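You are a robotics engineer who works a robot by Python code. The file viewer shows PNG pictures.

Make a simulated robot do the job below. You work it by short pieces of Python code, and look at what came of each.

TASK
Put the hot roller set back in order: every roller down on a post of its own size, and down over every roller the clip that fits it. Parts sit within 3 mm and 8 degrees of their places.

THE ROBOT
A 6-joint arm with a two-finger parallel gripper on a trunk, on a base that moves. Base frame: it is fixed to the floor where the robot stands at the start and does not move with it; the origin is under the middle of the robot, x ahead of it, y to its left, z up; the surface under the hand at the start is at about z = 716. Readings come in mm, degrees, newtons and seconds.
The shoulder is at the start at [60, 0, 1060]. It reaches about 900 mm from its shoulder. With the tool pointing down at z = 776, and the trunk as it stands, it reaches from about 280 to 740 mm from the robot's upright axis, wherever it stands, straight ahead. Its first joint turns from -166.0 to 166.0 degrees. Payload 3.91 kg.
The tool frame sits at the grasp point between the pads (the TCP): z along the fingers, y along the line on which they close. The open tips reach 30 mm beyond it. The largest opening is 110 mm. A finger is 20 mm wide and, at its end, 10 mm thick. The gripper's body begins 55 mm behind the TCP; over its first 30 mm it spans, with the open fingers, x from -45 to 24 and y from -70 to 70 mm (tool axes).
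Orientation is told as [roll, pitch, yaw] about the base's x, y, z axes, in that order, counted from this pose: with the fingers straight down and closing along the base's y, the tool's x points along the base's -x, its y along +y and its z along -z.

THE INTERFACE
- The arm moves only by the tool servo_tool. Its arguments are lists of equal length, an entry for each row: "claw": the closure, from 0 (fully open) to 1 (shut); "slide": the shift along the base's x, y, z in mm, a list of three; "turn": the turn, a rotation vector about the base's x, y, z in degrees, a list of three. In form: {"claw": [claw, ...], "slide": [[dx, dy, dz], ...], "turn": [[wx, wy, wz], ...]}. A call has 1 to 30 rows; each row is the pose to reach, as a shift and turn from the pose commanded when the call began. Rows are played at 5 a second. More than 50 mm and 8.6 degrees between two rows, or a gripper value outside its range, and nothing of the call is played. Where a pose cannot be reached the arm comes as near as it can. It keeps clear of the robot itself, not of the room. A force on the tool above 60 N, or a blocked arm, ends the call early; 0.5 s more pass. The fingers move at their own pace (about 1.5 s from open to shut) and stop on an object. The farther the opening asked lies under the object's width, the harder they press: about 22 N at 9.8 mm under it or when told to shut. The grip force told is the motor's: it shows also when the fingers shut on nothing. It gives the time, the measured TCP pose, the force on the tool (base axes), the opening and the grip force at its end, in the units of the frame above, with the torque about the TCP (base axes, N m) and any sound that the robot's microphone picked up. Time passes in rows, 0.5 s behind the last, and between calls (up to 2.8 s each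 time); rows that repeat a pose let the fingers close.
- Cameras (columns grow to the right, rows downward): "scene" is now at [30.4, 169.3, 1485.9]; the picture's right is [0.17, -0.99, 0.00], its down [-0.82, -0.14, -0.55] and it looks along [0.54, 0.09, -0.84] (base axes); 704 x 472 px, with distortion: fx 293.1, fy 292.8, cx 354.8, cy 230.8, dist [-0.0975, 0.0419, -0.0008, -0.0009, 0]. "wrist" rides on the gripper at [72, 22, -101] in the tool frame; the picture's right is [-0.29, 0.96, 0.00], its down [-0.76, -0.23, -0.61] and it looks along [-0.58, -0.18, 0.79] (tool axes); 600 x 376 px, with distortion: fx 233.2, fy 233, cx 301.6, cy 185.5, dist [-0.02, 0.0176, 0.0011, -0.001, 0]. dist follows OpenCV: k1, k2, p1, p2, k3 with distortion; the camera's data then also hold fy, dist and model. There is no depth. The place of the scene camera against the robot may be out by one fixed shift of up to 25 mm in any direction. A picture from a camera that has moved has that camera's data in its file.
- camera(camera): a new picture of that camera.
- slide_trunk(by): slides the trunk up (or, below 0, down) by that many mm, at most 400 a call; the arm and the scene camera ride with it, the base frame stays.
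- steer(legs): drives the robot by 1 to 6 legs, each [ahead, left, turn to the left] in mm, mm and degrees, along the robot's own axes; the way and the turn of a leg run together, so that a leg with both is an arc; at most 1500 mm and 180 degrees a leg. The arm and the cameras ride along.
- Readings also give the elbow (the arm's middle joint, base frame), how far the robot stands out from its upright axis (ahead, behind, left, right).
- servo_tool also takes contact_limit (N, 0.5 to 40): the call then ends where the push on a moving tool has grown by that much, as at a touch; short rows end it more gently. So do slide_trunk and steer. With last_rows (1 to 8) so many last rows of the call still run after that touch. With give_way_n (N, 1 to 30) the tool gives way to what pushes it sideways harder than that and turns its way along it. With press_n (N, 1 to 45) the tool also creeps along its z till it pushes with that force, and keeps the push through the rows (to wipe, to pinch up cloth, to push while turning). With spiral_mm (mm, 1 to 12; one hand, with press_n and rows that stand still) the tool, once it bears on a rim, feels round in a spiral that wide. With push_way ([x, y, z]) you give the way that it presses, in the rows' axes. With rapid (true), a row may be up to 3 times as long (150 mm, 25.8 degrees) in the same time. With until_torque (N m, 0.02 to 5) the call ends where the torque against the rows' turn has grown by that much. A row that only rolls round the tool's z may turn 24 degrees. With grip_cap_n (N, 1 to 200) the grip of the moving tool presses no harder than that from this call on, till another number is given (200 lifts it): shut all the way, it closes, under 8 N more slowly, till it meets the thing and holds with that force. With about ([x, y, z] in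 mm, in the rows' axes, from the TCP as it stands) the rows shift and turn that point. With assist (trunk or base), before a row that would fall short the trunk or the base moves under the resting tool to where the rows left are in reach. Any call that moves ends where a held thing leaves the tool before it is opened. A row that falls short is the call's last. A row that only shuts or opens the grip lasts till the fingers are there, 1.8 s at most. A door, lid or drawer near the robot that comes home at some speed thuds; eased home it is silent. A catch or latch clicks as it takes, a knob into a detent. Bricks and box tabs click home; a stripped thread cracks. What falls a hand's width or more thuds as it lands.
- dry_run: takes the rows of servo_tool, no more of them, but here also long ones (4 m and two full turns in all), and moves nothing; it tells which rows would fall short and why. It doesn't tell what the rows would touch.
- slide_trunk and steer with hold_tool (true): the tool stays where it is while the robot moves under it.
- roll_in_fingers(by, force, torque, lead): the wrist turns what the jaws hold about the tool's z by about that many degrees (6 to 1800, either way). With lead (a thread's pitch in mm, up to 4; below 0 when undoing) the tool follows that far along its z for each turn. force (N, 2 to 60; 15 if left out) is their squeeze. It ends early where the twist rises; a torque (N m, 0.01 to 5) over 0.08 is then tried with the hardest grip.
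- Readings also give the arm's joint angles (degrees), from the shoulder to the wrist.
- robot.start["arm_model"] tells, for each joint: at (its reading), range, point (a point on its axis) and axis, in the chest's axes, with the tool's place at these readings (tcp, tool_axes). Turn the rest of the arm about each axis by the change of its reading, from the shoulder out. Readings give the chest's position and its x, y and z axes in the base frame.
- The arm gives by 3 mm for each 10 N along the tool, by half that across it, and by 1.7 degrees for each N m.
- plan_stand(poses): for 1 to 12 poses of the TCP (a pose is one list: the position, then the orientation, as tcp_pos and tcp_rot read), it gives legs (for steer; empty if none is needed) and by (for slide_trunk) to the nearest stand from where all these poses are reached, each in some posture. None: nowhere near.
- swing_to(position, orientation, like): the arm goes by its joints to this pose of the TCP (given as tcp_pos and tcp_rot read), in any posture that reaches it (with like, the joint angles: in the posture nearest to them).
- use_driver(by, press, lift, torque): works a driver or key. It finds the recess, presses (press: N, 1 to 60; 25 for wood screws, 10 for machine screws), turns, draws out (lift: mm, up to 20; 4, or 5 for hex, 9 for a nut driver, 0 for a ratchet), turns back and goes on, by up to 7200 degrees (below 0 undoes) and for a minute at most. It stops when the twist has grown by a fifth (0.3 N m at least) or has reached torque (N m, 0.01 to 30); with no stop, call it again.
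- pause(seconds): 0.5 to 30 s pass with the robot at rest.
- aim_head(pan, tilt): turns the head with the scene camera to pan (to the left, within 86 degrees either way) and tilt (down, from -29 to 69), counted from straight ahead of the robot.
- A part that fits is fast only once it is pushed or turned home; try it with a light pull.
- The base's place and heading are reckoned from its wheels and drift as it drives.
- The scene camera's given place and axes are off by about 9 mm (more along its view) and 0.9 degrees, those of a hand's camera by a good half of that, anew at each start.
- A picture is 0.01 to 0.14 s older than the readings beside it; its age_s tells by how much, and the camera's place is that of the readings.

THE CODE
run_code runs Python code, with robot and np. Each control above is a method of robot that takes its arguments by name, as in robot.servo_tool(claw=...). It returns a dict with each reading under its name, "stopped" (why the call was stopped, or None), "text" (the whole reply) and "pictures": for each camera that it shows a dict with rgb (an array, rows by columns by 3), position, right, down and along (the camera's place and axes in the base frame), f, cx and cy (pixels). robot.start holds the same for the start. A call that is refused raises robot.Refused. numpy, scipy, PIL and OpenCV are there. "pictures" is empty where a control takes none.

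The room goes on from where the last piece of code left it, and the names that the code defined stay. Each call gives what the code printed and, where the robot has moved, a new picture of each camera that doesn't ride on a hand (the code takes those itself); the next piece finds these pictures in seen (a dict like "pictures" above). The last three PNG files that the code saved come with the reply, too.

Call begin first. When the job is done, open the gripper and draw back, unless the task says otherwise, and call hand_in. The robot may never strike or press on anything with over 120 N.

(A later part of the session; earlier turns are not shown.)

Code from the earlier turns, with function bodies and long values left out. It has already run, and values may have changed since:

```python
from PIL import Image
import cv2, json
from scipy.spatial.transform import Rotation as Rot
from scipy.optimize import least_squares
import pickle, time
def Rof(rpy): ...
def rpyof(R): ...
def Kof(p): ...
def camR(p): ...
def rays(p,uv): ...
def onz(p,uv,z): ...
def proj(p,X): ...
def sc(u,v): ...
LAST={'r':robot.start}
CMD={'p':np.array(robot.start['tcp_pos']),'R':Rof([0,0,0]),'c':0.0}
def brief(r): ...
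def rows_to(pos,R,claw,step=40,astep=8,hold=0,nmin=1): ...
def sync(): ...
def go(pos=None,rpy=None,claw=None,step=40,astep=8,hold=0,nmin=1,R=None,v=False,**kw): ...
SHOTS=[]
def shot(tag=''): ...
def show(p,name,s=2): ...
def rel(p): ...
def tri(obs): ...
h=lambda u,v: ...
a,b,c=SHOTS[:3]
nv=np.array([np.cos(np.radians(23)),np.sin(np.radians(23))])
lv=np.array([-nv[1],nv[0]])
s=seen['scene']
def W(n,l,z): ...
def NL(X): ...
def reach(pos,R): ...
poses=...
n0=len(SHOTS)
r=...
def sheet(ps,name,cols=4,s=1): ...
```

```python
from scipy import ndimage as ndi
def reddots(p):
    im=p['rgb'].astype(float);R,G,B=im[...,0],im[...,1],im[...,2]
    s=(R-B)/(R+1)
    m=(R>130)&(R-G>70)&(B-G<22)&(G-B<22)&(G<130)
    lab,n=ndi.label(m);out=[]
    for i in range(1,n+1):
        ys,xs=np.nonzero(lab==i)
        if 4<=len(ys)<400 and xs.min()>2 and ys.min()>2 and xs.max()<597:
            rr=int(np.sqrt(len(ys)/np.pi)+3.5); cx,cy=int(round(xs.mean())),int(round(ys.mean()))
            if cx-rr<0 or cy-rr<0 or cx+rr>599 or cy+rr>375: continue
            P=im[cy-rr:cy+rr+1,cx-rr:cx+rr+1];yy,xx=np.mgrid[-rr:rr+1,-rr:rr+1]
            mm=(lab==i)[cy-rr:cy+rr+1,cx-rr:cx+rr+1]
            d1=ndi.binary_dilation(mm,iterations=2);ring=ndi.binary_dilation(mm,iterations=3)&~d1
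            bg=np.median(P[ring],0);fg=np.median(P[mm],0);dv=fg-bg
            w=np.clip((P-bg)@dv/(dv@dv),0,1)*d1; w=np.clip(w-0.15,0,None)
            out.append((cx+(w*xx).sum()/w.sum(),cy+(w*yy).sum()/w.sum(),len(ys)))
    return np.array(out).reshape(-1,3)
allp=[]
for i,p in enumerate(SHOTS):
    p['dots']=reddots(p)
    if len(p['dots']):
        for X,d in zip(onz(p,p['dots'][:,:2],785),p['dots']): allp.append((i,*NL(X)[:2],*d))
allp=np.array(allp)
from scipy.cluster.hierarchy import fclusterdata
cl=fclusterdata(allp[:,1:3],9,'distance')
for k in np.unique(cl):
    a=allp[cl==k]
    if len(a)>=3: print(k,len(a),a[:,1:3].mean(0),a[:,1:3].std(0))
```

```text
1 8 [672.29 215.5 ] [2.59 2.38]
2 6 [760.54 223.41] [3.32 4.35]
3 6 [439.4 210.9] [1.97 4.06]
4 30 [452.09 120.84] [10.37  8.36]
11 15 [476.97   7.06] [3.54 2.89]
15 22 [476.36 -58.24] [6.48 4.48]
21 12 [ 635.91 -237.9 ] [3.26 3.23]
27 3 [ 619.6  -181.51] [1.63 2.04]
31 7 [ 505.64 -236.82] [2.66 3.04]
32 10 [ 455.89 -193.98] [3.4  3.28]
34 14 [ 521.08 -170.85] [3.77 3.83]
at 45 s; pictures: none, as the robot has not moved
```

```python
ROL0={'V1':(672,215.5),'K1':(760.5,223.4),'K2':(439.4,211),'P1':(452,118),'V2':(477,7),'P2':(476,-58),'P3':(636,-238),'V3':(505.6,-237),'P4':(456,-194),'K3':(521,-171)}
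names=list(ROL0)
X0=np.array([W(*ROL0[k],785) for k in names])
TC=np.array([72.,22,-102]);RC=np.array([[-0.29,0.96,0],[-0.76,-0.23,-0.61],[-0.58,-0.18,0.79]]).T
RC=Rot.from_matrix([Rof(p['rot']).T@camR(p) for p in SHOTS]).mean().as_matrix()
TC=np.mean([rel(p)[0] for p in SHOTS],0);print(TC)
def toolpose(p,mode):
    Rc=camR(p)@RC.T; tc=p['position']-Rc@TC
    if mode=='cam': return tc,Rot.from_matrix(Rc).as_matrix()
    if mode=='tcp': return p['tcp'],Rof(p['rot'])
    if mode=='cmd': return p['cmd']
    if mode=='avg': return (tc+p['tcp'])/2,Rot.from_matrix([Rc,Rof(p['rot'])]).mean().as_matrix()
def mkcam(p,t,R,he):
    q={k:p[k] for k in('f','fy','cx','cy','dist','rgb')}
    Rc=R@RC@Rot.from_rotvec(he[3:6],degrees=True).as_matrix()
    q.update(position=t+R@(TC+he[:3]),right=Rc[:,0],down=Rc[:,1],along=Rc[:,2],t=t,R=R)
    if len(he)>6: q['f']=p['f']*(1+he[6]/100);q['fy']=p['fy']*(1+he[6]/100)
    if len(he)>7: q['cx']=p['cx']+he[7];q['cy']=p['cy']+he[8]
    return q
def assoc(X,he,mode,th):
    ob=[]
    for i,p in enumerate(SHOTS):
        if not len(p['dots']):continue
        uv=proj(mkcam(p,*toolpose(p,mode),he),X)
        for j in range(len(X)):
            d=np.linalg.norm(p['dots'][:,:2]-uv[j],axis=1)
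            if d.min()<th: ob.append((i,j,*p['dots'][d.argmin(),:2]))
    return np.array(ob)
for mode in('cam','tcp','avg','cmd'):
    x=np.r_[np.zeros(6),X0.ravel()]; TP=[toolpose(p,mode) for p in SHOTS]
    for th in(9,4):
        ob=assoc(x[6:].reshape(-1,3),x[:6],mode,th)
        def f(x):
            X=x[6:].reshape(-1,3);o=[]
            for i in np.unique(ob[:,0]).astype(int):
                a=ob[ob[:,0]==i];o.append(proj(mkcam(SHOTS[i],*TP[i],x[:6]),X[a[:,1].astype(int)])-a[:,2:])
            return np.vstack(o).ravel()
        s=least_squares(f,x,loss='soft_l1',f_scale=.7);x=s.x
    print(mode,len(ob),x[:6],np.median(abs(s.fun)),s.fun.std())
    if mode=='cam': HE=x[:6].copy();XD=x[6:].reshape(-1,3).copy();print(np.array([NL(X) for X in XD]))
```

```text
[  72.08   21.86 -102.19]
cam 98 [-2.26  0.59  5.04  0.5  -0.1   0.79] 0.4932324297465698 0.8422266762498898
[[ 671.84  213.7   784.86]
 [ 759.15  219.18  785.43]
 [ 440.55  209.5   786.99]
 [ 451.06  123.3   762.72]
 [ 478.03    9.05  785.2 ]
 [ 472.04  -54.24  785.47]
 [ 631.17 -232.08  782.79]
 [ 502.3  -230.72  784.9 ]
 [ 453.83 -187.19  785.12]
 [ 518.89 -164.43  784.84]]
tcp 98 [-1.53  1.33  7.99  0.2  -0.11  0.8 ] 0.35517116572304985 0.5697797722245501
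avg 98 [-2.02  0.85  6.55  0.37 -0.09  0.81] 0.3182521138545553 0.5650931234674083
cmd 95 [-2.34  1.03 11.12  0.17 -0.24  0.54] 0.5288996356244269 0.92180242031549
at 45 s; pictures: none, as the robot has not moved
```

```python
def crop(p,box,s=5):
    x0,y0,x1,y1=box
    return cv2.resize(p['rgb'][y0:y1,x0:x1],None,fx=s,fy=s,interpolation=cv2.INTER_CUBIC)
Image.fromarray(crop(SHOTS[26],(80,0,600,190),3.5)).save('a.png')
Image.fromarray(crop(SHOTS[16],(0,0,420,260),4)).save('b.png')
Image.fromarray(crop(SHOTS[22],(60,0,520,260),4)).save('c.png')
```

```text
at 45 s; pictures: a.png, b.png, c.png
```

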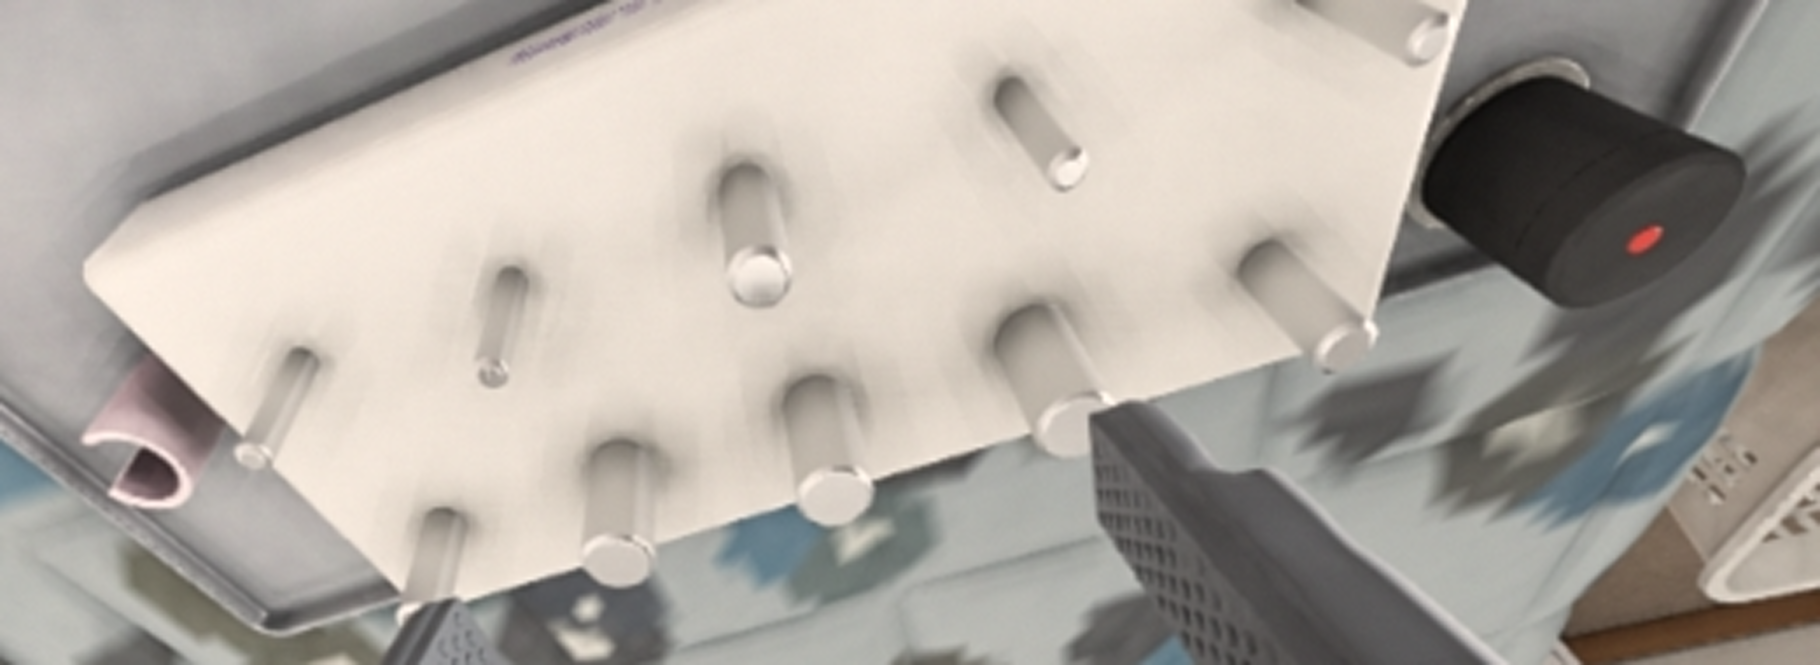

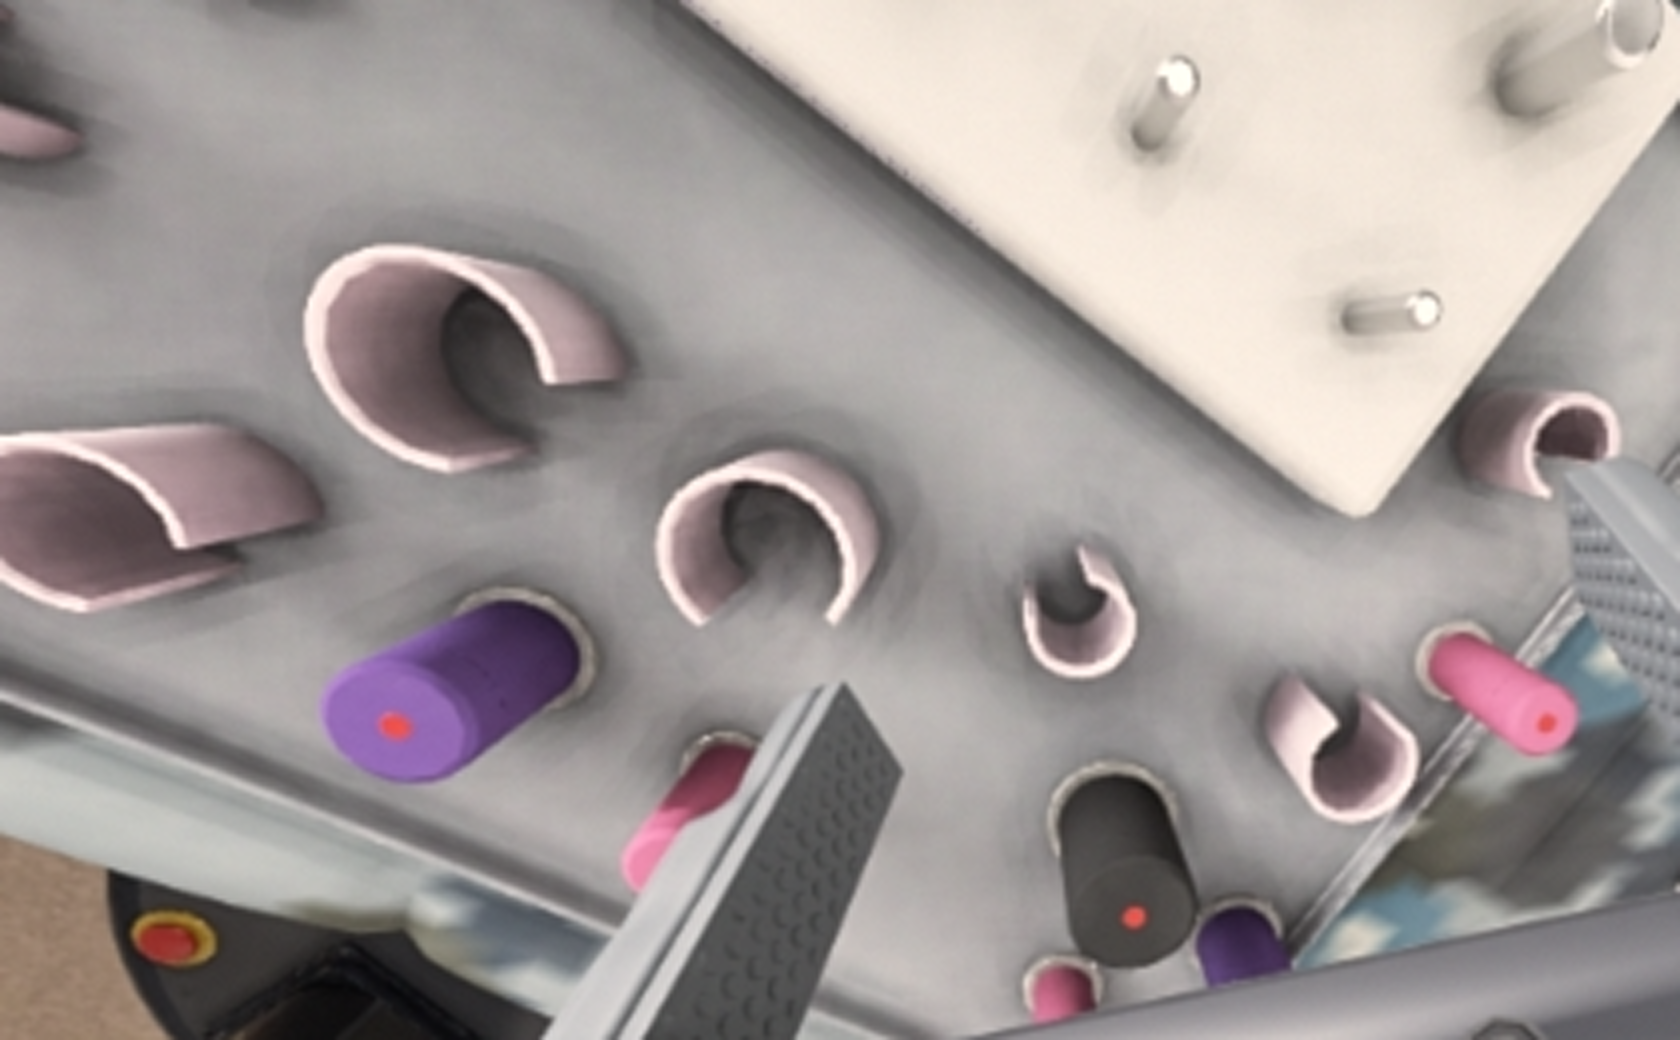

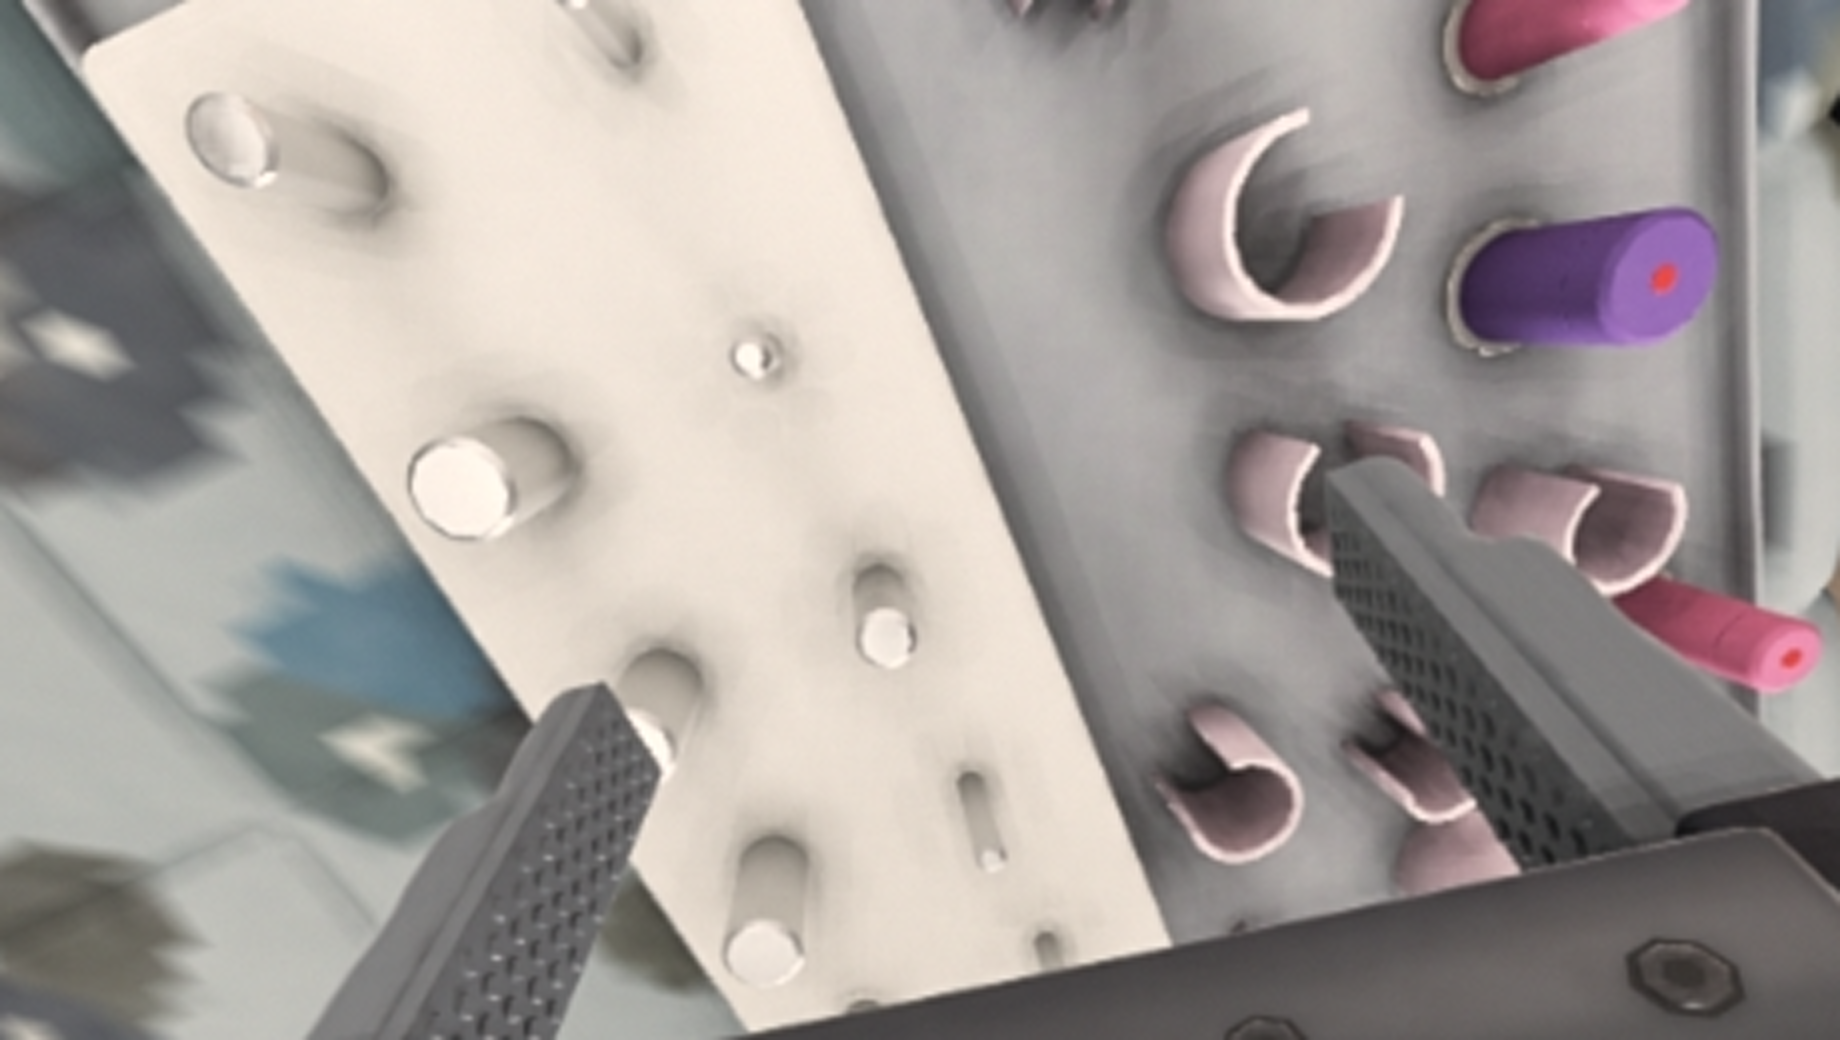

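```python
GM=np.zeros((376,600),np.uint8)
cv2.fillPoly(GM,[np.array([(46,376),(46,362),(106,283),(128,270),(168,205),(200,168),(212,167),(229,191),(202,263),(436,214),(389,150),(388,114),(408,110),(450,131),(520,191),(535,191),(561,218),(553,243),(592,286),(600,310),(600,376)])],1)
GM=cv2.dilate(GM,np.ones((5,5),np.uint8))
def ortho(c,z,n0,n1,l0,l1,res,mask=GM):
    ns=np.arange(n1,n0,-res);ls=np.arange(l1,l0,-res)
    N,L=np.meshgrid(ns,ls,indexing='ij')
    X=np.stack([N*nv[0]+L*lv[0],N*nv[1]+L*lv[1],np.full(N.shape,float(z))],-1).reshape(-1,3)
    uv=proj(c,X).reshape(*N.shape,2).astype(np.float32)
    cc=(X-c['position'])@camR(c)
    front=((cc[:,2]>20)&(np.hypot(cc[:,0],cc[:,1])<1.7*cc[:,2])).reshape(N.shape)
    im=cv2.remap(c['rgb'],uv[...,0],uv[...,1],cv2.INTER_CUBIC)
    ok=(cv2.remap(1-mask,uv[...,0],uv[...,1],cv2.INTER_NEAREST)>0)&front
    return im,ok,uv,np.linalg.norm(X-c['position'],axis=1).reshape(N.shape)
HE=np.array([-2.02,0.85,6.55,0.37,-0.09,0.81])
CAMS=[mkcam(p,*toolpose(p,'avg'),HE) for p in SHOTS]
def stack(cams,z,box,res,med=True,maxd=1e9):
    ims=[]
    for c in cams:
        im,ok,_,d=ortho(c,z,*box,res,c.get('mask',GM)); im=im.astype(np.float32);im[~ok|(d>maxd)]=np.nan;ims.append(im)
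    import warnings
    with warnings.catch_warnings():
        warnings.simplefilter('ignore')
        o=np.nanmedian(ims,0) if med else np.nanmean(ims,0)
    return np.nan_to_num(o).astype(np.uint8)
Image.fromarray(stack(CAMS,716,(300,950,-400,400),0.8)).save('a.png')
Image.fromarray(stack(CAMS,768,(400,830,-280,280),0.5)).save('b.png')
Image.fromarray(stack(CAMS,806,(620,800,-180,180),0.25)).save('c.png')
```

```text
at 45 s; pictures: a.png, b.png, c.png
```

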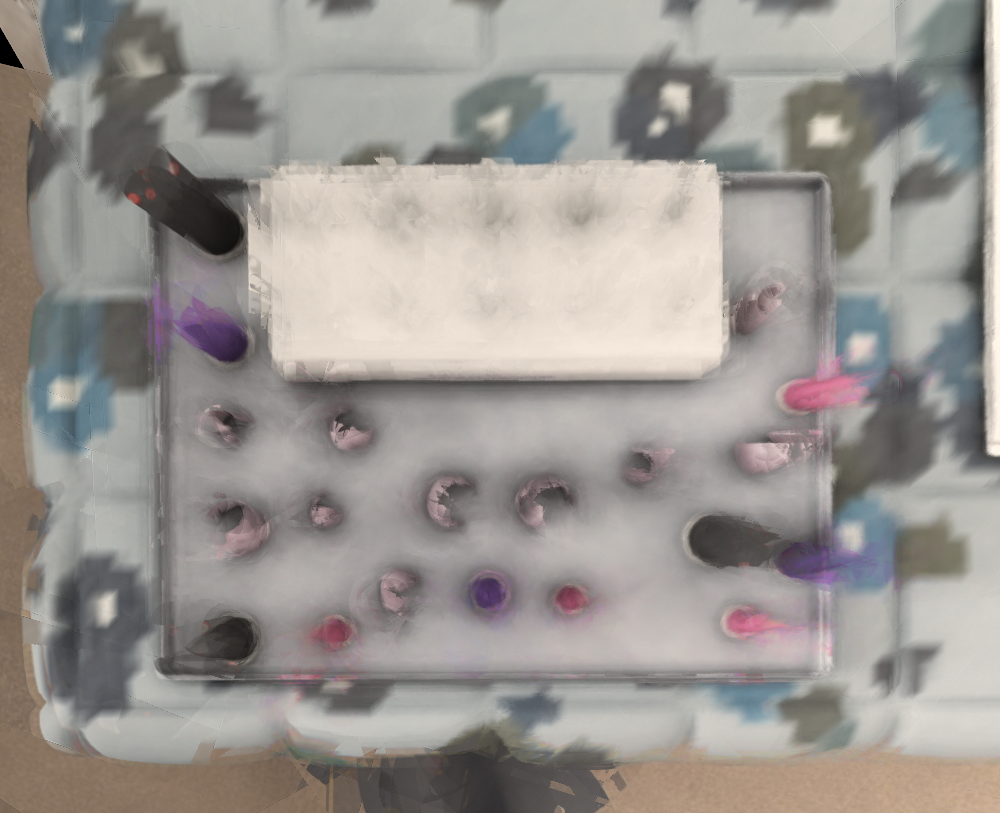

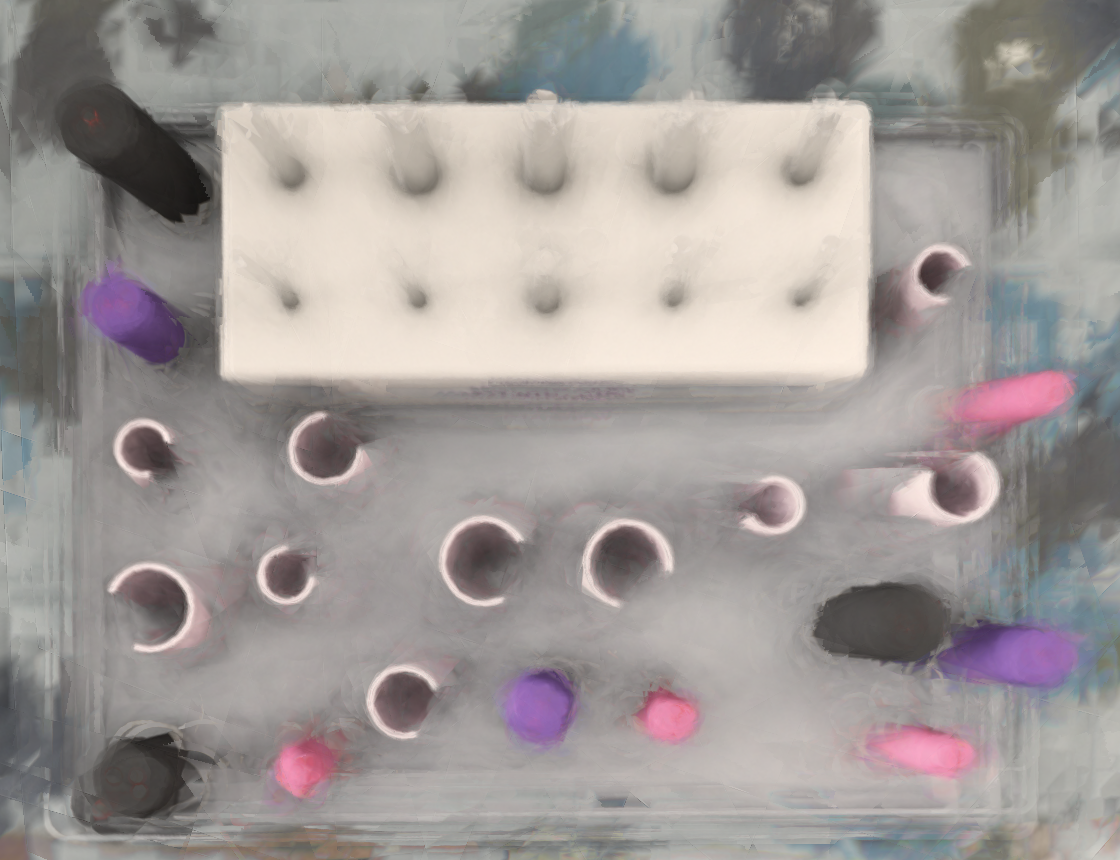

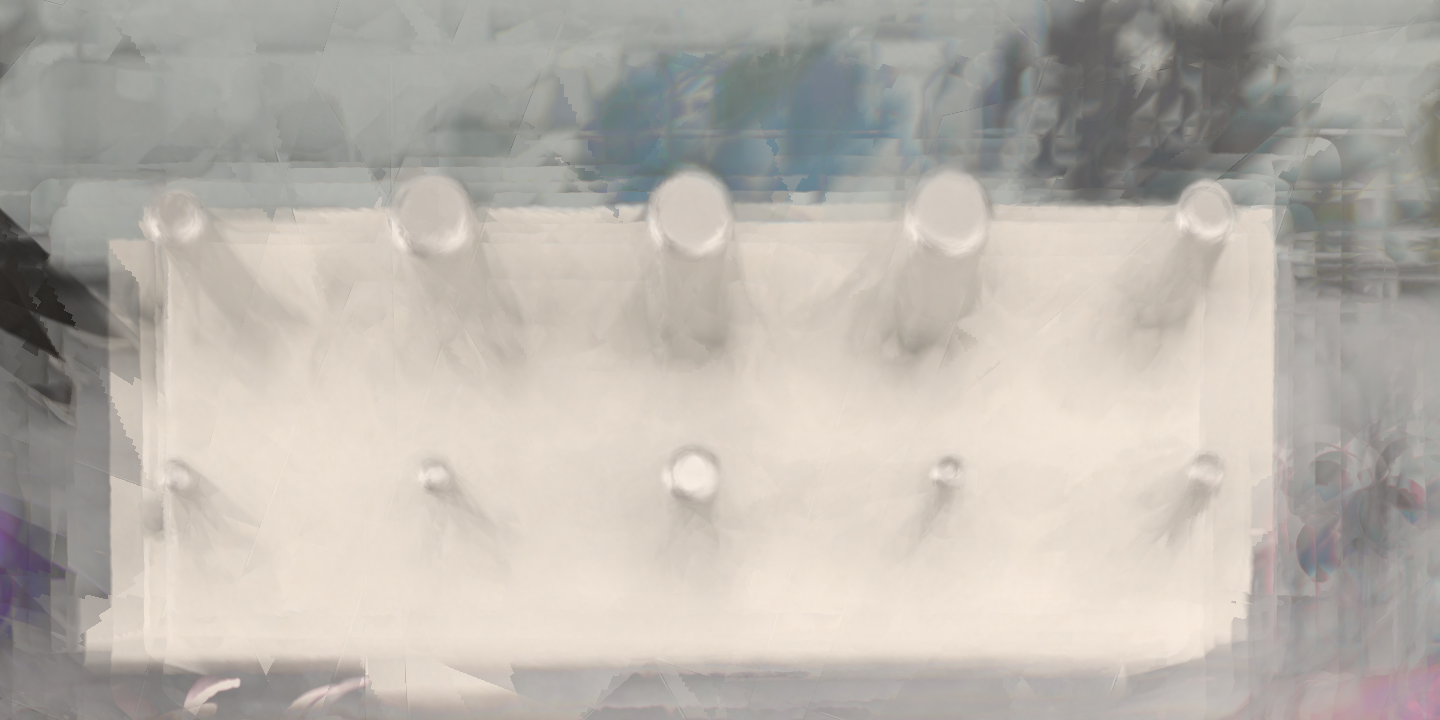

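```python
def fromb(u,v): return W(830-v*.5,280-u*.5,0)[:2]
# objects: kind, size(0..2), xy, top z, gap direction (deg, base frame)
OBJ={}
ROL0['P1']=(443.5,134)
for k,X in zip(names,XD): OBJ[k]=dict(kind='rol',s={'P':0,'V':1,'K':2}[k[0]],xy=X[:2].copy(),z0=718.)
OBJ['P1']['xy']=W(443.5,133,0)[:2]
def gd(du,dv): return np.degrees(np.arctan2(-du,-dv))+23
for k,s,u,v,g in [('s1',0,144,450,(1,.7)),('s2',0,287,575,(1,-1.2)),('s3',0,776,506,(-1,-.4)),('s4',0,944,275,(1,1)),('m1',1,326,448,(1,-.8)),('m2',1,404,701,(1,.5)),('m3',1,962,488,(-1,-.7)),('l1',2,149,608,(-1,.5)),('l2',2,485,561,(1,.4)),('l3',2,628,564,(.5,1))]:
    OBJ[k]=dict(kind='clip',s=s,xy=fromb(u,v),g=gd(*g),z0=718.)
PS={'F0':0,'F1':0,'F2':1,'F3':0,'F4':0,'B0':1,'B1':2,'B2':2,'B3':2,'B4':1}  # 0 = leftmost
G=dict(bx=W(714,7,0)[0],by=W(714,7,0)[1],ba=22.8,pl=64.,pn=64.,zb=766.,hl=160.,hn=66.,zp=807.,rp0=4.,rp1=7.,rp2=10.,zr=785.,rr0=11.,rr1=15.,rr2=19.,zc=768.,rc0=13.5,rc1=17.5,rc2=21.5,zd=785.,on=0.,ol=0.)
def baxes(G):
    a=np.radians(G['ba']);return np.array([np.cos(a),np.sin(a)]),np.array([-np.sin(a),np.cos(a)])
def postxy(k,G):
    en,el=baxes(G);return np.array([G['bx'],G['by']])+en*G['pn']*(.5 if k[0]=='B' else -.5)+el*G['pl']*(2-int(k[1]))
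def cyls(OBJ,G):
    o={}
    for k,v in OBJ.items():
        if v.get('held'): continue
        dz=v.get('dz',0)
        if v['kind']=='rol': o[k]=(v['xy'],G['rr%d'%v['s']],718+dz,G['zr']+dz)
        else: o[k]=(v['xy'],G['rc%d'%v['s']]+1,718+dz,G['zc']+dz)
    for k,s in PS.items(): o[k]=(postxy(k,G),G['rp%d'%s],G['zb'],G['zp'])
    return o
def occluded(C,X,cy,skip,G,marg=2.,behind=False):
    D=X-C;occ=np.zeros(len(X),bool)
    for k,(xy,r,z0,z1) in cy.items():
        if k in skip: continue
        t0=(z1+marg-C[2])/D[:,2];t1=(z0-C[2])/D[:,2]
        if not behind: t1=np.minimum(t1,1)
        t=np.clip(((xy-C[:2])@D[:,:2].T)/(D[:,:2]**2).sum(1),t0,np.maximum(t1,t0))
        occ|=(np.linalg.norm(C[:2]+D[:,:2]*t[:,None]-xy,axis=1)<r+marg)&(t1>t0)
    if 'base' not in skip:
        en,el=baxes(G)
        for z in np.linspace(720,G['zb'],5):
            t=(z-C[2])/D[:,2];P=C[:2]+D[:,:2]*t[:,None]-[G['bx'],G['by']]
            occ|=(t<1)&(abs(P@en)<G['hn']+4)&(abs(P@el)<G['hl']+4)
    return occ
def search(c,X,Xn,mode,rng):
    # X model points, Xn the same shifted 1 mm outward, with tangent handled by caller; returns uv found
    uv,nn=X,Xn
    ts=np.arange(-rng-1,rng+1.01,.25);P=uv[:,None,:]+nn[:,None,:]*ts[None,:,None]
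    tt=np.c_[-nn[:,1],nn[:,0]][:,None,:]
    if 'f32' not in c: c['f32']=cv2.GaussianBlur(c['rgb'].astype(np.float32),(0,0),.5)
    I=np.mean([cv2.remap(c['f32'],(P+tt*o)[...,0].astype(np.float32),(P+tt*o)[...,1].astype(np.float32),cv2.INTER_CUBIC) for o in(-.7,0,.7)],0)
    if mode=='ridge':
        g=I.mean(2);S=2*g[:,4:-4]-g[:,:-8]-g[:,8:]
    elif mode=='lum':
        g=I.mean(2);S=g[:,6:-2]-g[:,2:-6]
    elif mode=='dlum':
        g=I.mean(2);S=-(g[:,6:-2]-g[:,2:-6])
    else:
        S=np.linalg.norm(I[:,6:-2]-I[:,2:-6],axis=2)/1.7
    t=ts[4:-4];i=S.argmax(1);ar=np.arange(len(S));ok=(i>0)&(i<len(t)-1);i=np.clip(i,1,len(t)-2)
    a,b,d=S[ar,i-1],S[ar,i],S[ar,i+1];off=t[i]+.25*np.clip((a-d)/(2*(a-2*b+d)-1e-9),-1,1)
    return uv+nn*off[:,None],ok,b
def samples(c,k,OBJ,G):
    # yields (type,X,T,N,mode,minstrength)
    C=c['position'];out=[];ez=np.array([0,0,1.])
    def side(xy,r,z0,z1,n):
        d=C[:2]-xy;L=np.linalg.norm(d)
        if L<r+12: return None
        a0=np.arctan2(d[1],d[0]);da=np.arccos(r/L);X=[];N=[]
        for a in(a0-da,a0+da):
            e=np.array([np.cos(a),np.sin(a),0])
            for z in np.linspace(z0,z1,n): X.append(np.r_[xy,z]+r*e);N.append(e)
        return np.array(X),np.tile(ez,(len(X),1)),np.array(N)
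    def circ(xy,r,z,a):
        N=np.c_[np.cos(a),np.sin(a),0*a];return np.r_[xy,z]+r*N,np.c_[-N[:,1],N[:,0],0*a],N
    if k in PS:
        s=side(postxy(k,G),G['rp%d'%PS[k]],G['zb']+14,G['zp']-5,7)
        if s: out.append(('side',*s,'lum',5))
    elif k=='base':
        en,el=baxes(G);ctr=np.array([G['bx'],G['by']])+G['on']*en+G['ol']*el
        for nm,e,t,h1,h2 in(('e0',en,el,G['hn'],G['hl']),('e1',-en,el,G['hn'],G['hl']),('e2',el,en,G['hl'],G['hn']),('e3',-el,en,G['hl'],G['hn'])):
            if (C[:2]-ctr)@e<h1-5:
                u=np.arange(-h2+8,h2-8,6.);X=np.c_[ctr+e*(h1+1)+u[:,None]*t,np.full(len(u),G['zb']-1)]
                out.append((nm,X,np.tile(np.r_[t,0],(len(u),1)),np.tile(np.r_[e,0],(len(u),1)),'dlum',12))
    else:
        o=OBJ[k];dz=o.get('dz',0)
        if o['kind']=='rol':
            r=G['rr%d'%o['s']];s=side(o['xy'],r,(G['zc']+4 if o.get('clipped') else 735)+dz,G['zr']-4+dz,8 if not o.get('clipped') else 3)
            if s: out.append(('side',*s,'col',10))
            d=C[:2]-o['xy'];L=np.linalg.norm(d);a=np.arange(0,360,15)*np.pi/180
            a=a[(np.c_[np.cos(a),np.sin(a)]@d)<r-3]
            if len(a): out.append(('top',*circ(o['xy'],r,G['zr']+dz,a),'col',10))
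        else:
            a=np.radians(o['g']+np.linspace(65,295,20))
            out.append(('top',*circ(o['xy'],G['rc%d'%o['s']],G['zc']+dz,a),'ridge',14))
    return out
def measure(c,OBJ,G,rng=2.5,keys=None):
    cy=cyls(OBJ,G);M=[];mask=c.get('mask',GM)
    for k in keys or [k for k in cy]+['base']:
        if k in PS and k in USED: continue
        for typ,X,T,N,mode,ms in samples(c,k,OBJ,G):
            cc=(X-c['position'])@camR(c);ok=(cc[:,2]>30)&(np.hypot(cc[:,0],cc[:,1])<1.6*cc[:,2])
            uv=proj(c,X);t=proj(c,X+T*.1)-uv;tl=np.linalg.norm(t,axis=1);t/=tl[:,None];n=np.c_[-t[:,1],t[:,0]]
            sc_=((proj(c,X+N*.1)-uv)*n).sum(1)*10;n*=np.sign(sc_)[:,None];sc_=abs(sc_)
            ok&=(uv[:,0]>5)&(uv[:,0]<594)&(uv[:,1]>5)&(uv[:,1]<370)&(tl>.015)
            ui=np.clip(uv.round().astype(int),0,[599,375]);ok&=mask[ui[:,1],ui[:,0]]==0
            skip={k,*OBJ.get(k,{}).get('with',())}|({'base'} if k in PS else set())
            ok&=~occluded(c['position'],X,cy,skip,G,3.,behind=(mode!='ridge'))
            if not ok.any(): continue
            f,o2,st=search(c,uv[ok],n[ok],mode,rng);o2&=st>ms
            for q,w in zip(f[o2],sc_[ok][o2]): M.append((k,typ,q[0],q[1],w))
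    if 'dots' not in c: c['dots']=reddots(c)
    if len(c['dots']):
        for k,o in OBJ.items():
            if o['kind']=='rol' and not o.get('held') and (keys is None or k in keys):
                X=np.r_[o['xy'],G['zd']+o.get('dz',0)];d=np.linalg.norm(c['dots'][:,:2]-proj(c,X),axis=1);u=c['dots'][d.argmin(),:2]
                if d.min()<rng+.5 and not mask[int(u[1]),int(u[0])]:
                    w=233/np.linalg.norm(X-c['position'])*2;M.append((k,'dx',*u,w));M.append((k,'dy',*u,w))
    return M
USED={}
def overlay(c,M,s=3,box=(0,0,600,280)):
    im=crop(c,box,s).copy()
    for k,typ,u,v,w in M: cv2.circle(im,(int((u-box[0]+.5)*s),int((v-box[1]+.5)*s)),1,(0,255,0),-1)
    return im
for i,n in((4,'a'),(16,'b')):
    M=measure(CAMS[i],OBJ,G);Image.fromarray(overlay(CAMS[i],M)).save(n+'.png');print(len(M))
```

```text
247
226
at 45 s; pictures: a.png, b.png
```

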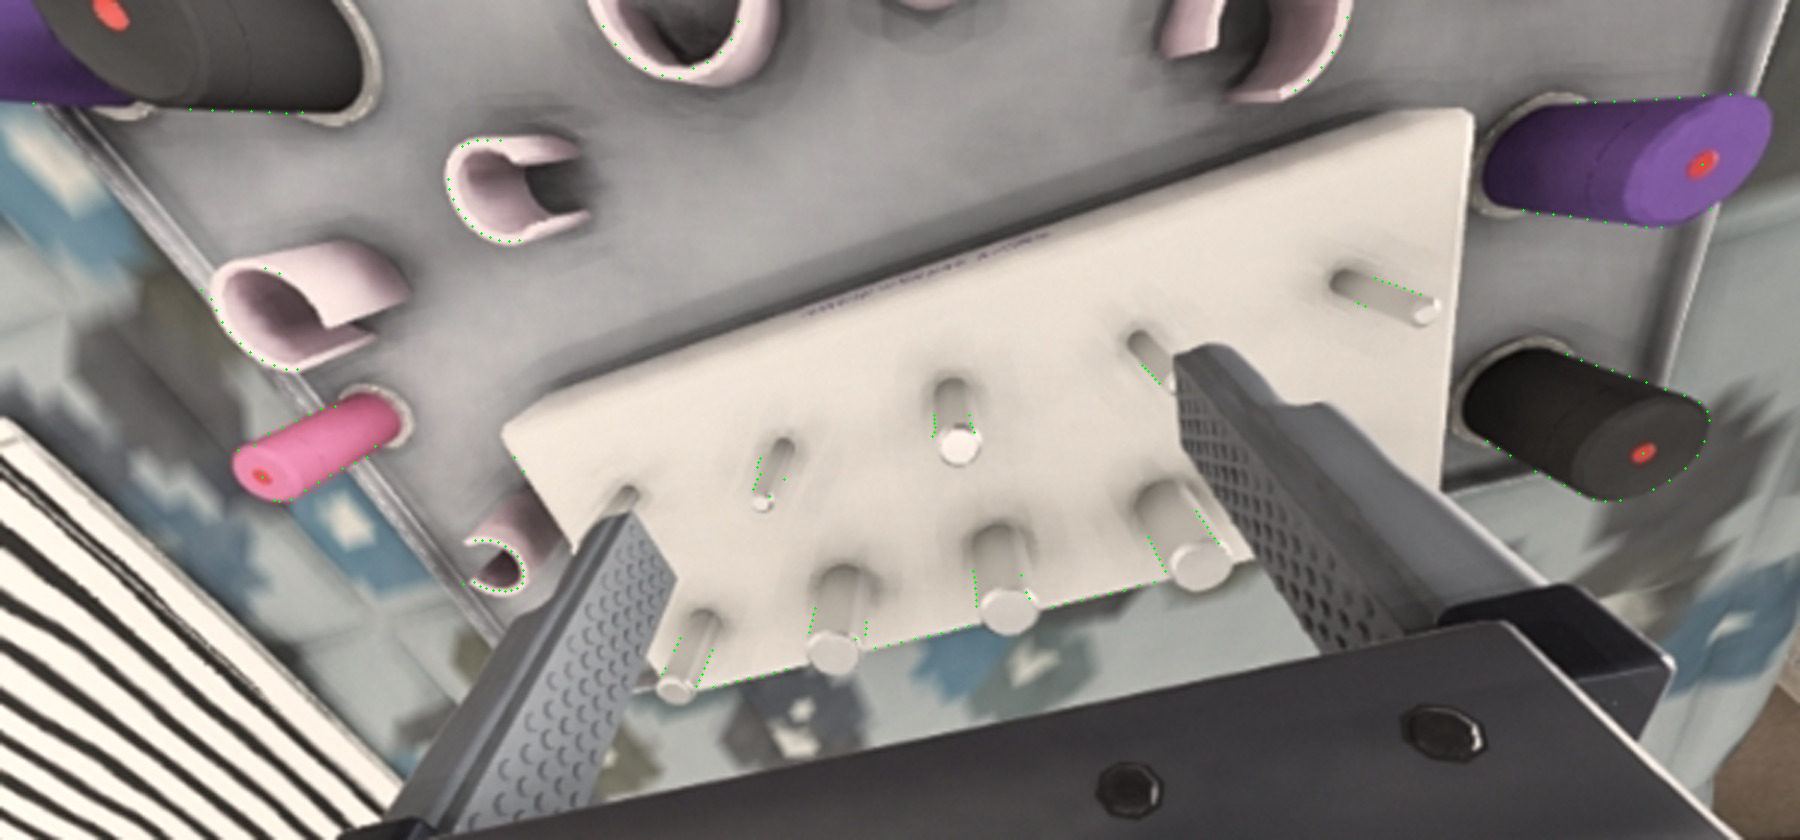

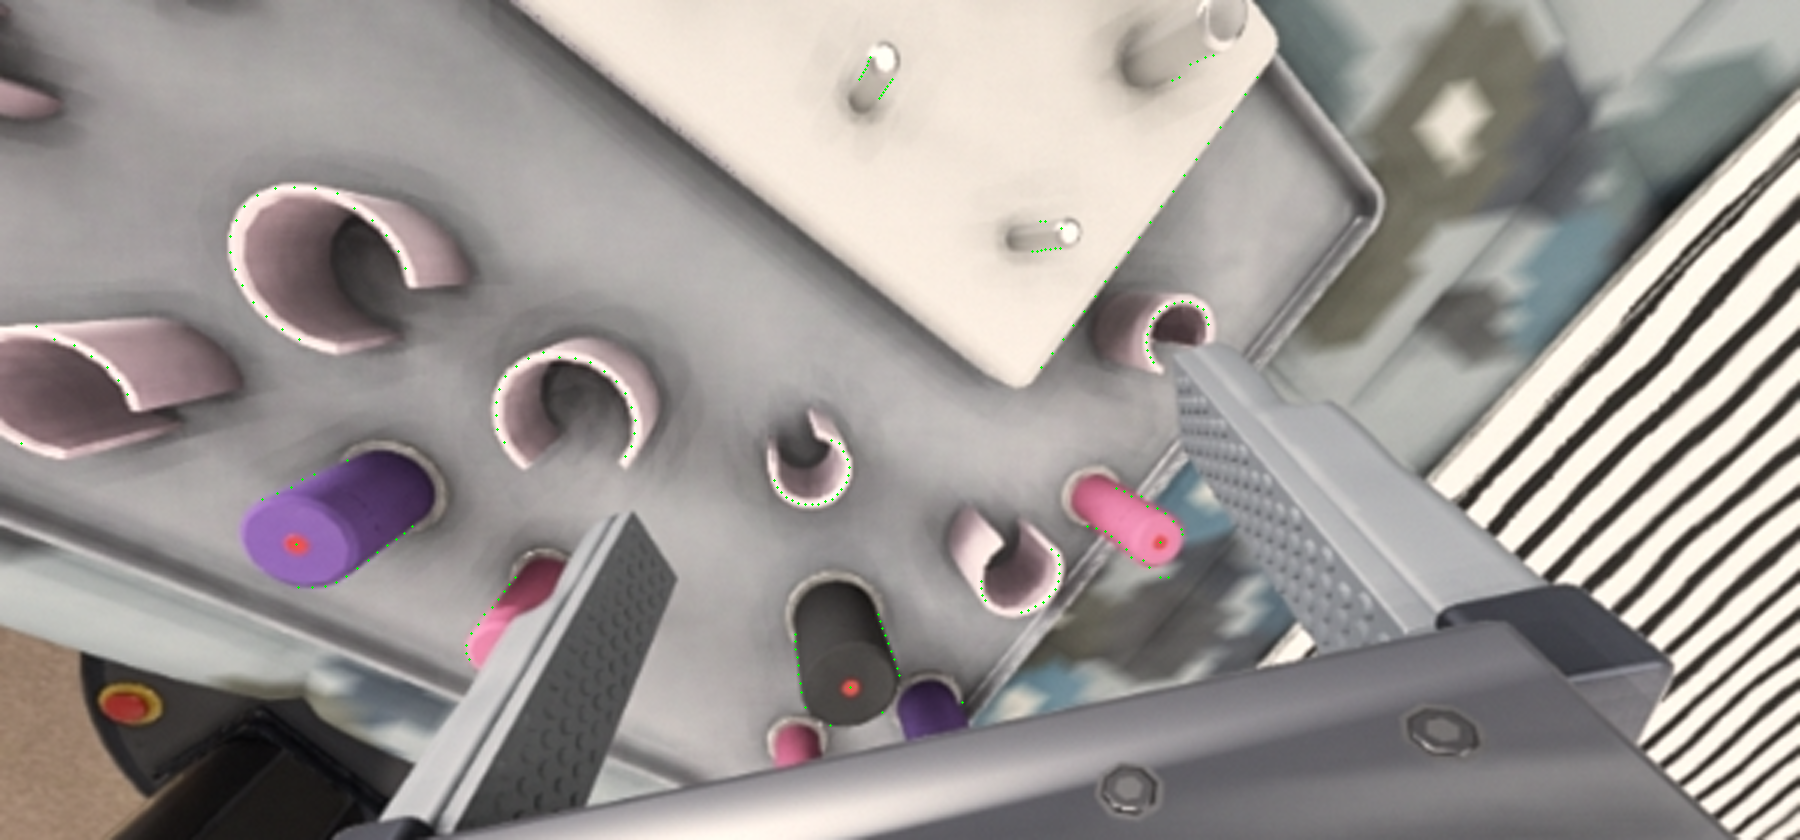

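```python
import copy
def prep(c,M):
    q=dict(c);q.update(right=np.array([1.,0,0]),down=np.array([0,1.,0]),along=np.array([0,0,1.]))
    if not len(M): return None
    d=rays(q,[(m[2],m[3]) for m in M]);d=d/d[:,2:]
    return dict(d=d,k=np.array([m[0] for m in M]),typ=np.array([m[1] for m in M]),w=np.array([m[4] for m in M]))
def table(keys,typs,OBJ,G):
    T=np.zeros((len(keys),6));en,el=baxes(G);ctr=np.array([G['bx'],G['by']])+G['on']*en+G['ol']*el
    for i,(k,t) in enumerate(zip(keys,typs)):
        if k in PS: T[i,:4]=[*postxy(k,G),G['rp%d'%PS[k]],G['zp']]
        elif k=='base':
            e,hh={'e0':(en,G['hn']),'e1':(-en,G['hn']),'e2':(el,G['hl']),'e3':(-el,G['hl'])}[t];T[i]=[*ctr,hh+1,G['zb']-1,*e]
        else:
            o=OBJ[k];dz=o.get('dz',0)
            if o['kind']=='rol': T[i,:4]=[*o['xy'],G['rr%d'%o['s']],(G['zd'] if t[0]=='d' else G['zr'])+dz]
            else: T[i,:4]=[*o['xy'],G['rc%d'%o['s']],G['zc']+dz]
    return T
def resid(C,D,T,typ,w):
    P=C[:,:2]+D[:,:2]*((T[:,3]-C[:,2])/D[:,2])[:,None]-T[:,:2]
    v=T[:,:2]-C[:,:2]
    side=abs(D[:,0]*v[:,1]-D[:,1]*v[:,0])/np.hypot(D[:,0],D[:,1])-T[:,2]
    r=np.select([typ==0,typ==1,typ==2,typ==3],[side,np.hypot(P[:,0],P[:,1])-T[:,2],P[:,0],P[:,1]],(P*T[:,4:]).sum(1)-T[:,2])
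    return r*w
TY={'side':0,'top':1,'dx':2,'dy':3}
def gn(f,x,it=6,eps=1e-3,ndata=None,c=.5):
    x=x.copy()
    for _ in range(it):
        r=f(x);J=np.array([(f(x+eps*e)-r)/eps for e in np.eye(len(x))]).T
        w=1/(1+(r/c)**2)
        if ndata is not None: w[ndata:]=1
        H=J.T@(J*w[:,None]);x-=np.linalg.solve(H+1e-6*np.eye(len(x)),J.T@(w*r))
    return x,f(x),H
def adj(t,R,d): return t+d[:3],Rot.from_rotvec(d[3:],degrees=True).as_matrix()@R
def bundle(shots,DP,HE,OBJ,G,gk,ok_,rng,it=5,fithe=True):
    TP=[toolpose(p,'avg') for p in shots];PP=[]
    for p,tp,d in zip(shots,TP,DP):
        c=mkcam(p,*adj(*tp,d),HE);c['mask']=p.get('mask',GM);c0=dict(p)
        PP.append(prep(c0,measure(c,OBJ,G,rng)))
    idx=np.concatenate([np.full(len(q['w']),i) for i,q in enumerate(PP) if q]);cat=lambda k:np.concatenate([q[k] for q in PP if q])
    d,k,typ,w=cat('d'),cat('k'),cat('typ'),cat('w');kt,inv=np.unique(np.char.add(np.char.add(k,'|'),typ),return_inverse=True)
    ks=[s.split('|')[0] for s in kt];ts=[s.split('|')[1] for s in kt];ty=np.array([TY.get(t,4) for t in typ])
    w=w*np.where(np.isin(k,list(PS)),.6,1)
    n=len(shots);tt=np.array([a for a,b in TP]);RR=np.array([b for a,b in TP]);nh=len(HE)
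    def unpack(x):
        G2=dict(G);G2.update(zip(gk,x[nh:nh+len(gk)]));O2={a:dict(b) for a,b in OBJ.items()};j=nh+len(gk)
        for a in ok_: O2[a]['xy']=x[j:j+2].copy();j+=2
        return x[:nh],G2,O2,x[j:].reshape(n,6)
    x0=np.r_[HE,[G[a] for a in gk],np.ravel([OBJ[a]['xy'] for a in ok_]),np.ravel(DP)]
    def f(x):
        he,G2,O2,dp=unpack(x);R=Rot.from_rotvec(dp[:,3:],degrees=True).as_matrix()@RR
        C=tt+dp[:,:3]+R@(TC+he[:3]);Rc=R@RC@Rot.from_rotvec(he[3:6],degrees=True).as_matrix()
        dd=d.copy()
        if nh>6: dd[:,:2]/=1+he[6]/100
        D=np.einsum('nij,nj->ni',Rc[idx],dd)
        return np.r_[resid(C[idx],D,table(ks,ts,O2,G2)[inv],ty,w),(dp/[.6,.6,.6,.12,.12,.12]*.6).ravel(),(x-x0)[:len(x)-6*n]*.05,(he-HE)*(0 if fithe else 100)]
    x,r,H=gn(f,x0,it,ndata=len(w))
    he,G2,O2,dp=unpack(x);print(len(w),'med',np.median(abs(r[:len(w)])).round(3),'he',he,'dp',dp.std(0))
    return dp,he,O2,G2
DP=np.zeros((len(SHOTS),6));gk=[k for k in G]
t0=time.time()
for rng in(3,2.5,2,1.5):
    DP,HE,OBJ,G=bundle(SHOTS,DP,HE,OBJ,G,gk,list(OBJ),rng)
print(time.time()-t0,{k:round(v,2) for k,v in G.items()})
for k,o in OBJ.items(): print(k,NL(o['xy']))
CAMS=[mkcam(p,*adj(*toolpose(p,'avg'),d),HE) for p,d in zip(SHOTS,DP)]
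Image.fromarray(stack(CAMS,G['zc'],(400,830,-280,280),0.4)).save('b.png')
Image.fromarray(stack(CAMS,806,(620,800,-180,180),0.25)).save('c.png')
```

```text
7489 med 0.168 he [-2.16  1.6   6.67  0.29 -0.22  0.8 ] dp [0.3  0.46 0.45 0.07 0.05 0.06]
7970 med 0.164 he [-2.18  1.58  6.71  0.3  -0.21  0.78] dp [0.31 0.47 0.48 0.08 0.05 0.06]
7934 med 0.159 he [-2.21  1.59  6.64  0.3  -0.22  0.78] dp [0.29 0.47 0.47 0.08 0.05 0.06]
7799 med 0.146 he [-2.18  1.64  6.63  0.3  -0.23  0.78] dp [0.28 0.48 0.47 0.08 0.04 0.06]
22.671437740325928 {'bx': np.float64(653.81), 'by': np.float64(285.14), 'ba': np.float64(23.25), 'pl': np.float64(64.01), 'pn': np.float64(64.15), 'zb': np.float64(763.29), 'hl': np.float64(163.45), 'hn': np.float64(68.67), 'zp': np.float64(807.0), 'rp0': np.float64(3.73), 'rp1': np.float64(6.67), 'rp2': np.float64(10.04), 'zr': np.float64(782.25), 'rr0': np.float64(10.88), 'rr1': np.float64(14.88), 'rr2': np.float64(18.82), 'zc': np.float64(766.23), 'rc0': np.float64(12.89), 'rc1': np.float64(16.98), 'rc2': np.float64(20.95), 'zd': np.float64(784.41), 'on': np.float64(-0.36), 'ol': np.float64(0.35)}
V1 [671.88 212.72]
K1 [759.13 218.76]
K2 [440.87 209.82]
P1 [447.2  128.59]
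V2 [478.42   9.05]
P2 [472.43 -54.07]
P3 [ 630.85 -230.16]
V3 [ 502.73 -229.89]
P4 [ 454.34 -186.57]
K3 [ 519.41 -164.02]
s1 [607.09 209.34]
s2 [542.85 137.38]
s3 [ 577.82 -108.33]
s4 [ 693.86 -191.91]
m1 [606.35 117.96]
m2 [478.91  78.47]
m3 [ 587.72 -202.2 ]
l1 [527.07 206.22]
l2 [549.81  38.16]
l3 [548.1  -34.02]
at 45 s; pictures: b.png, c.png
```

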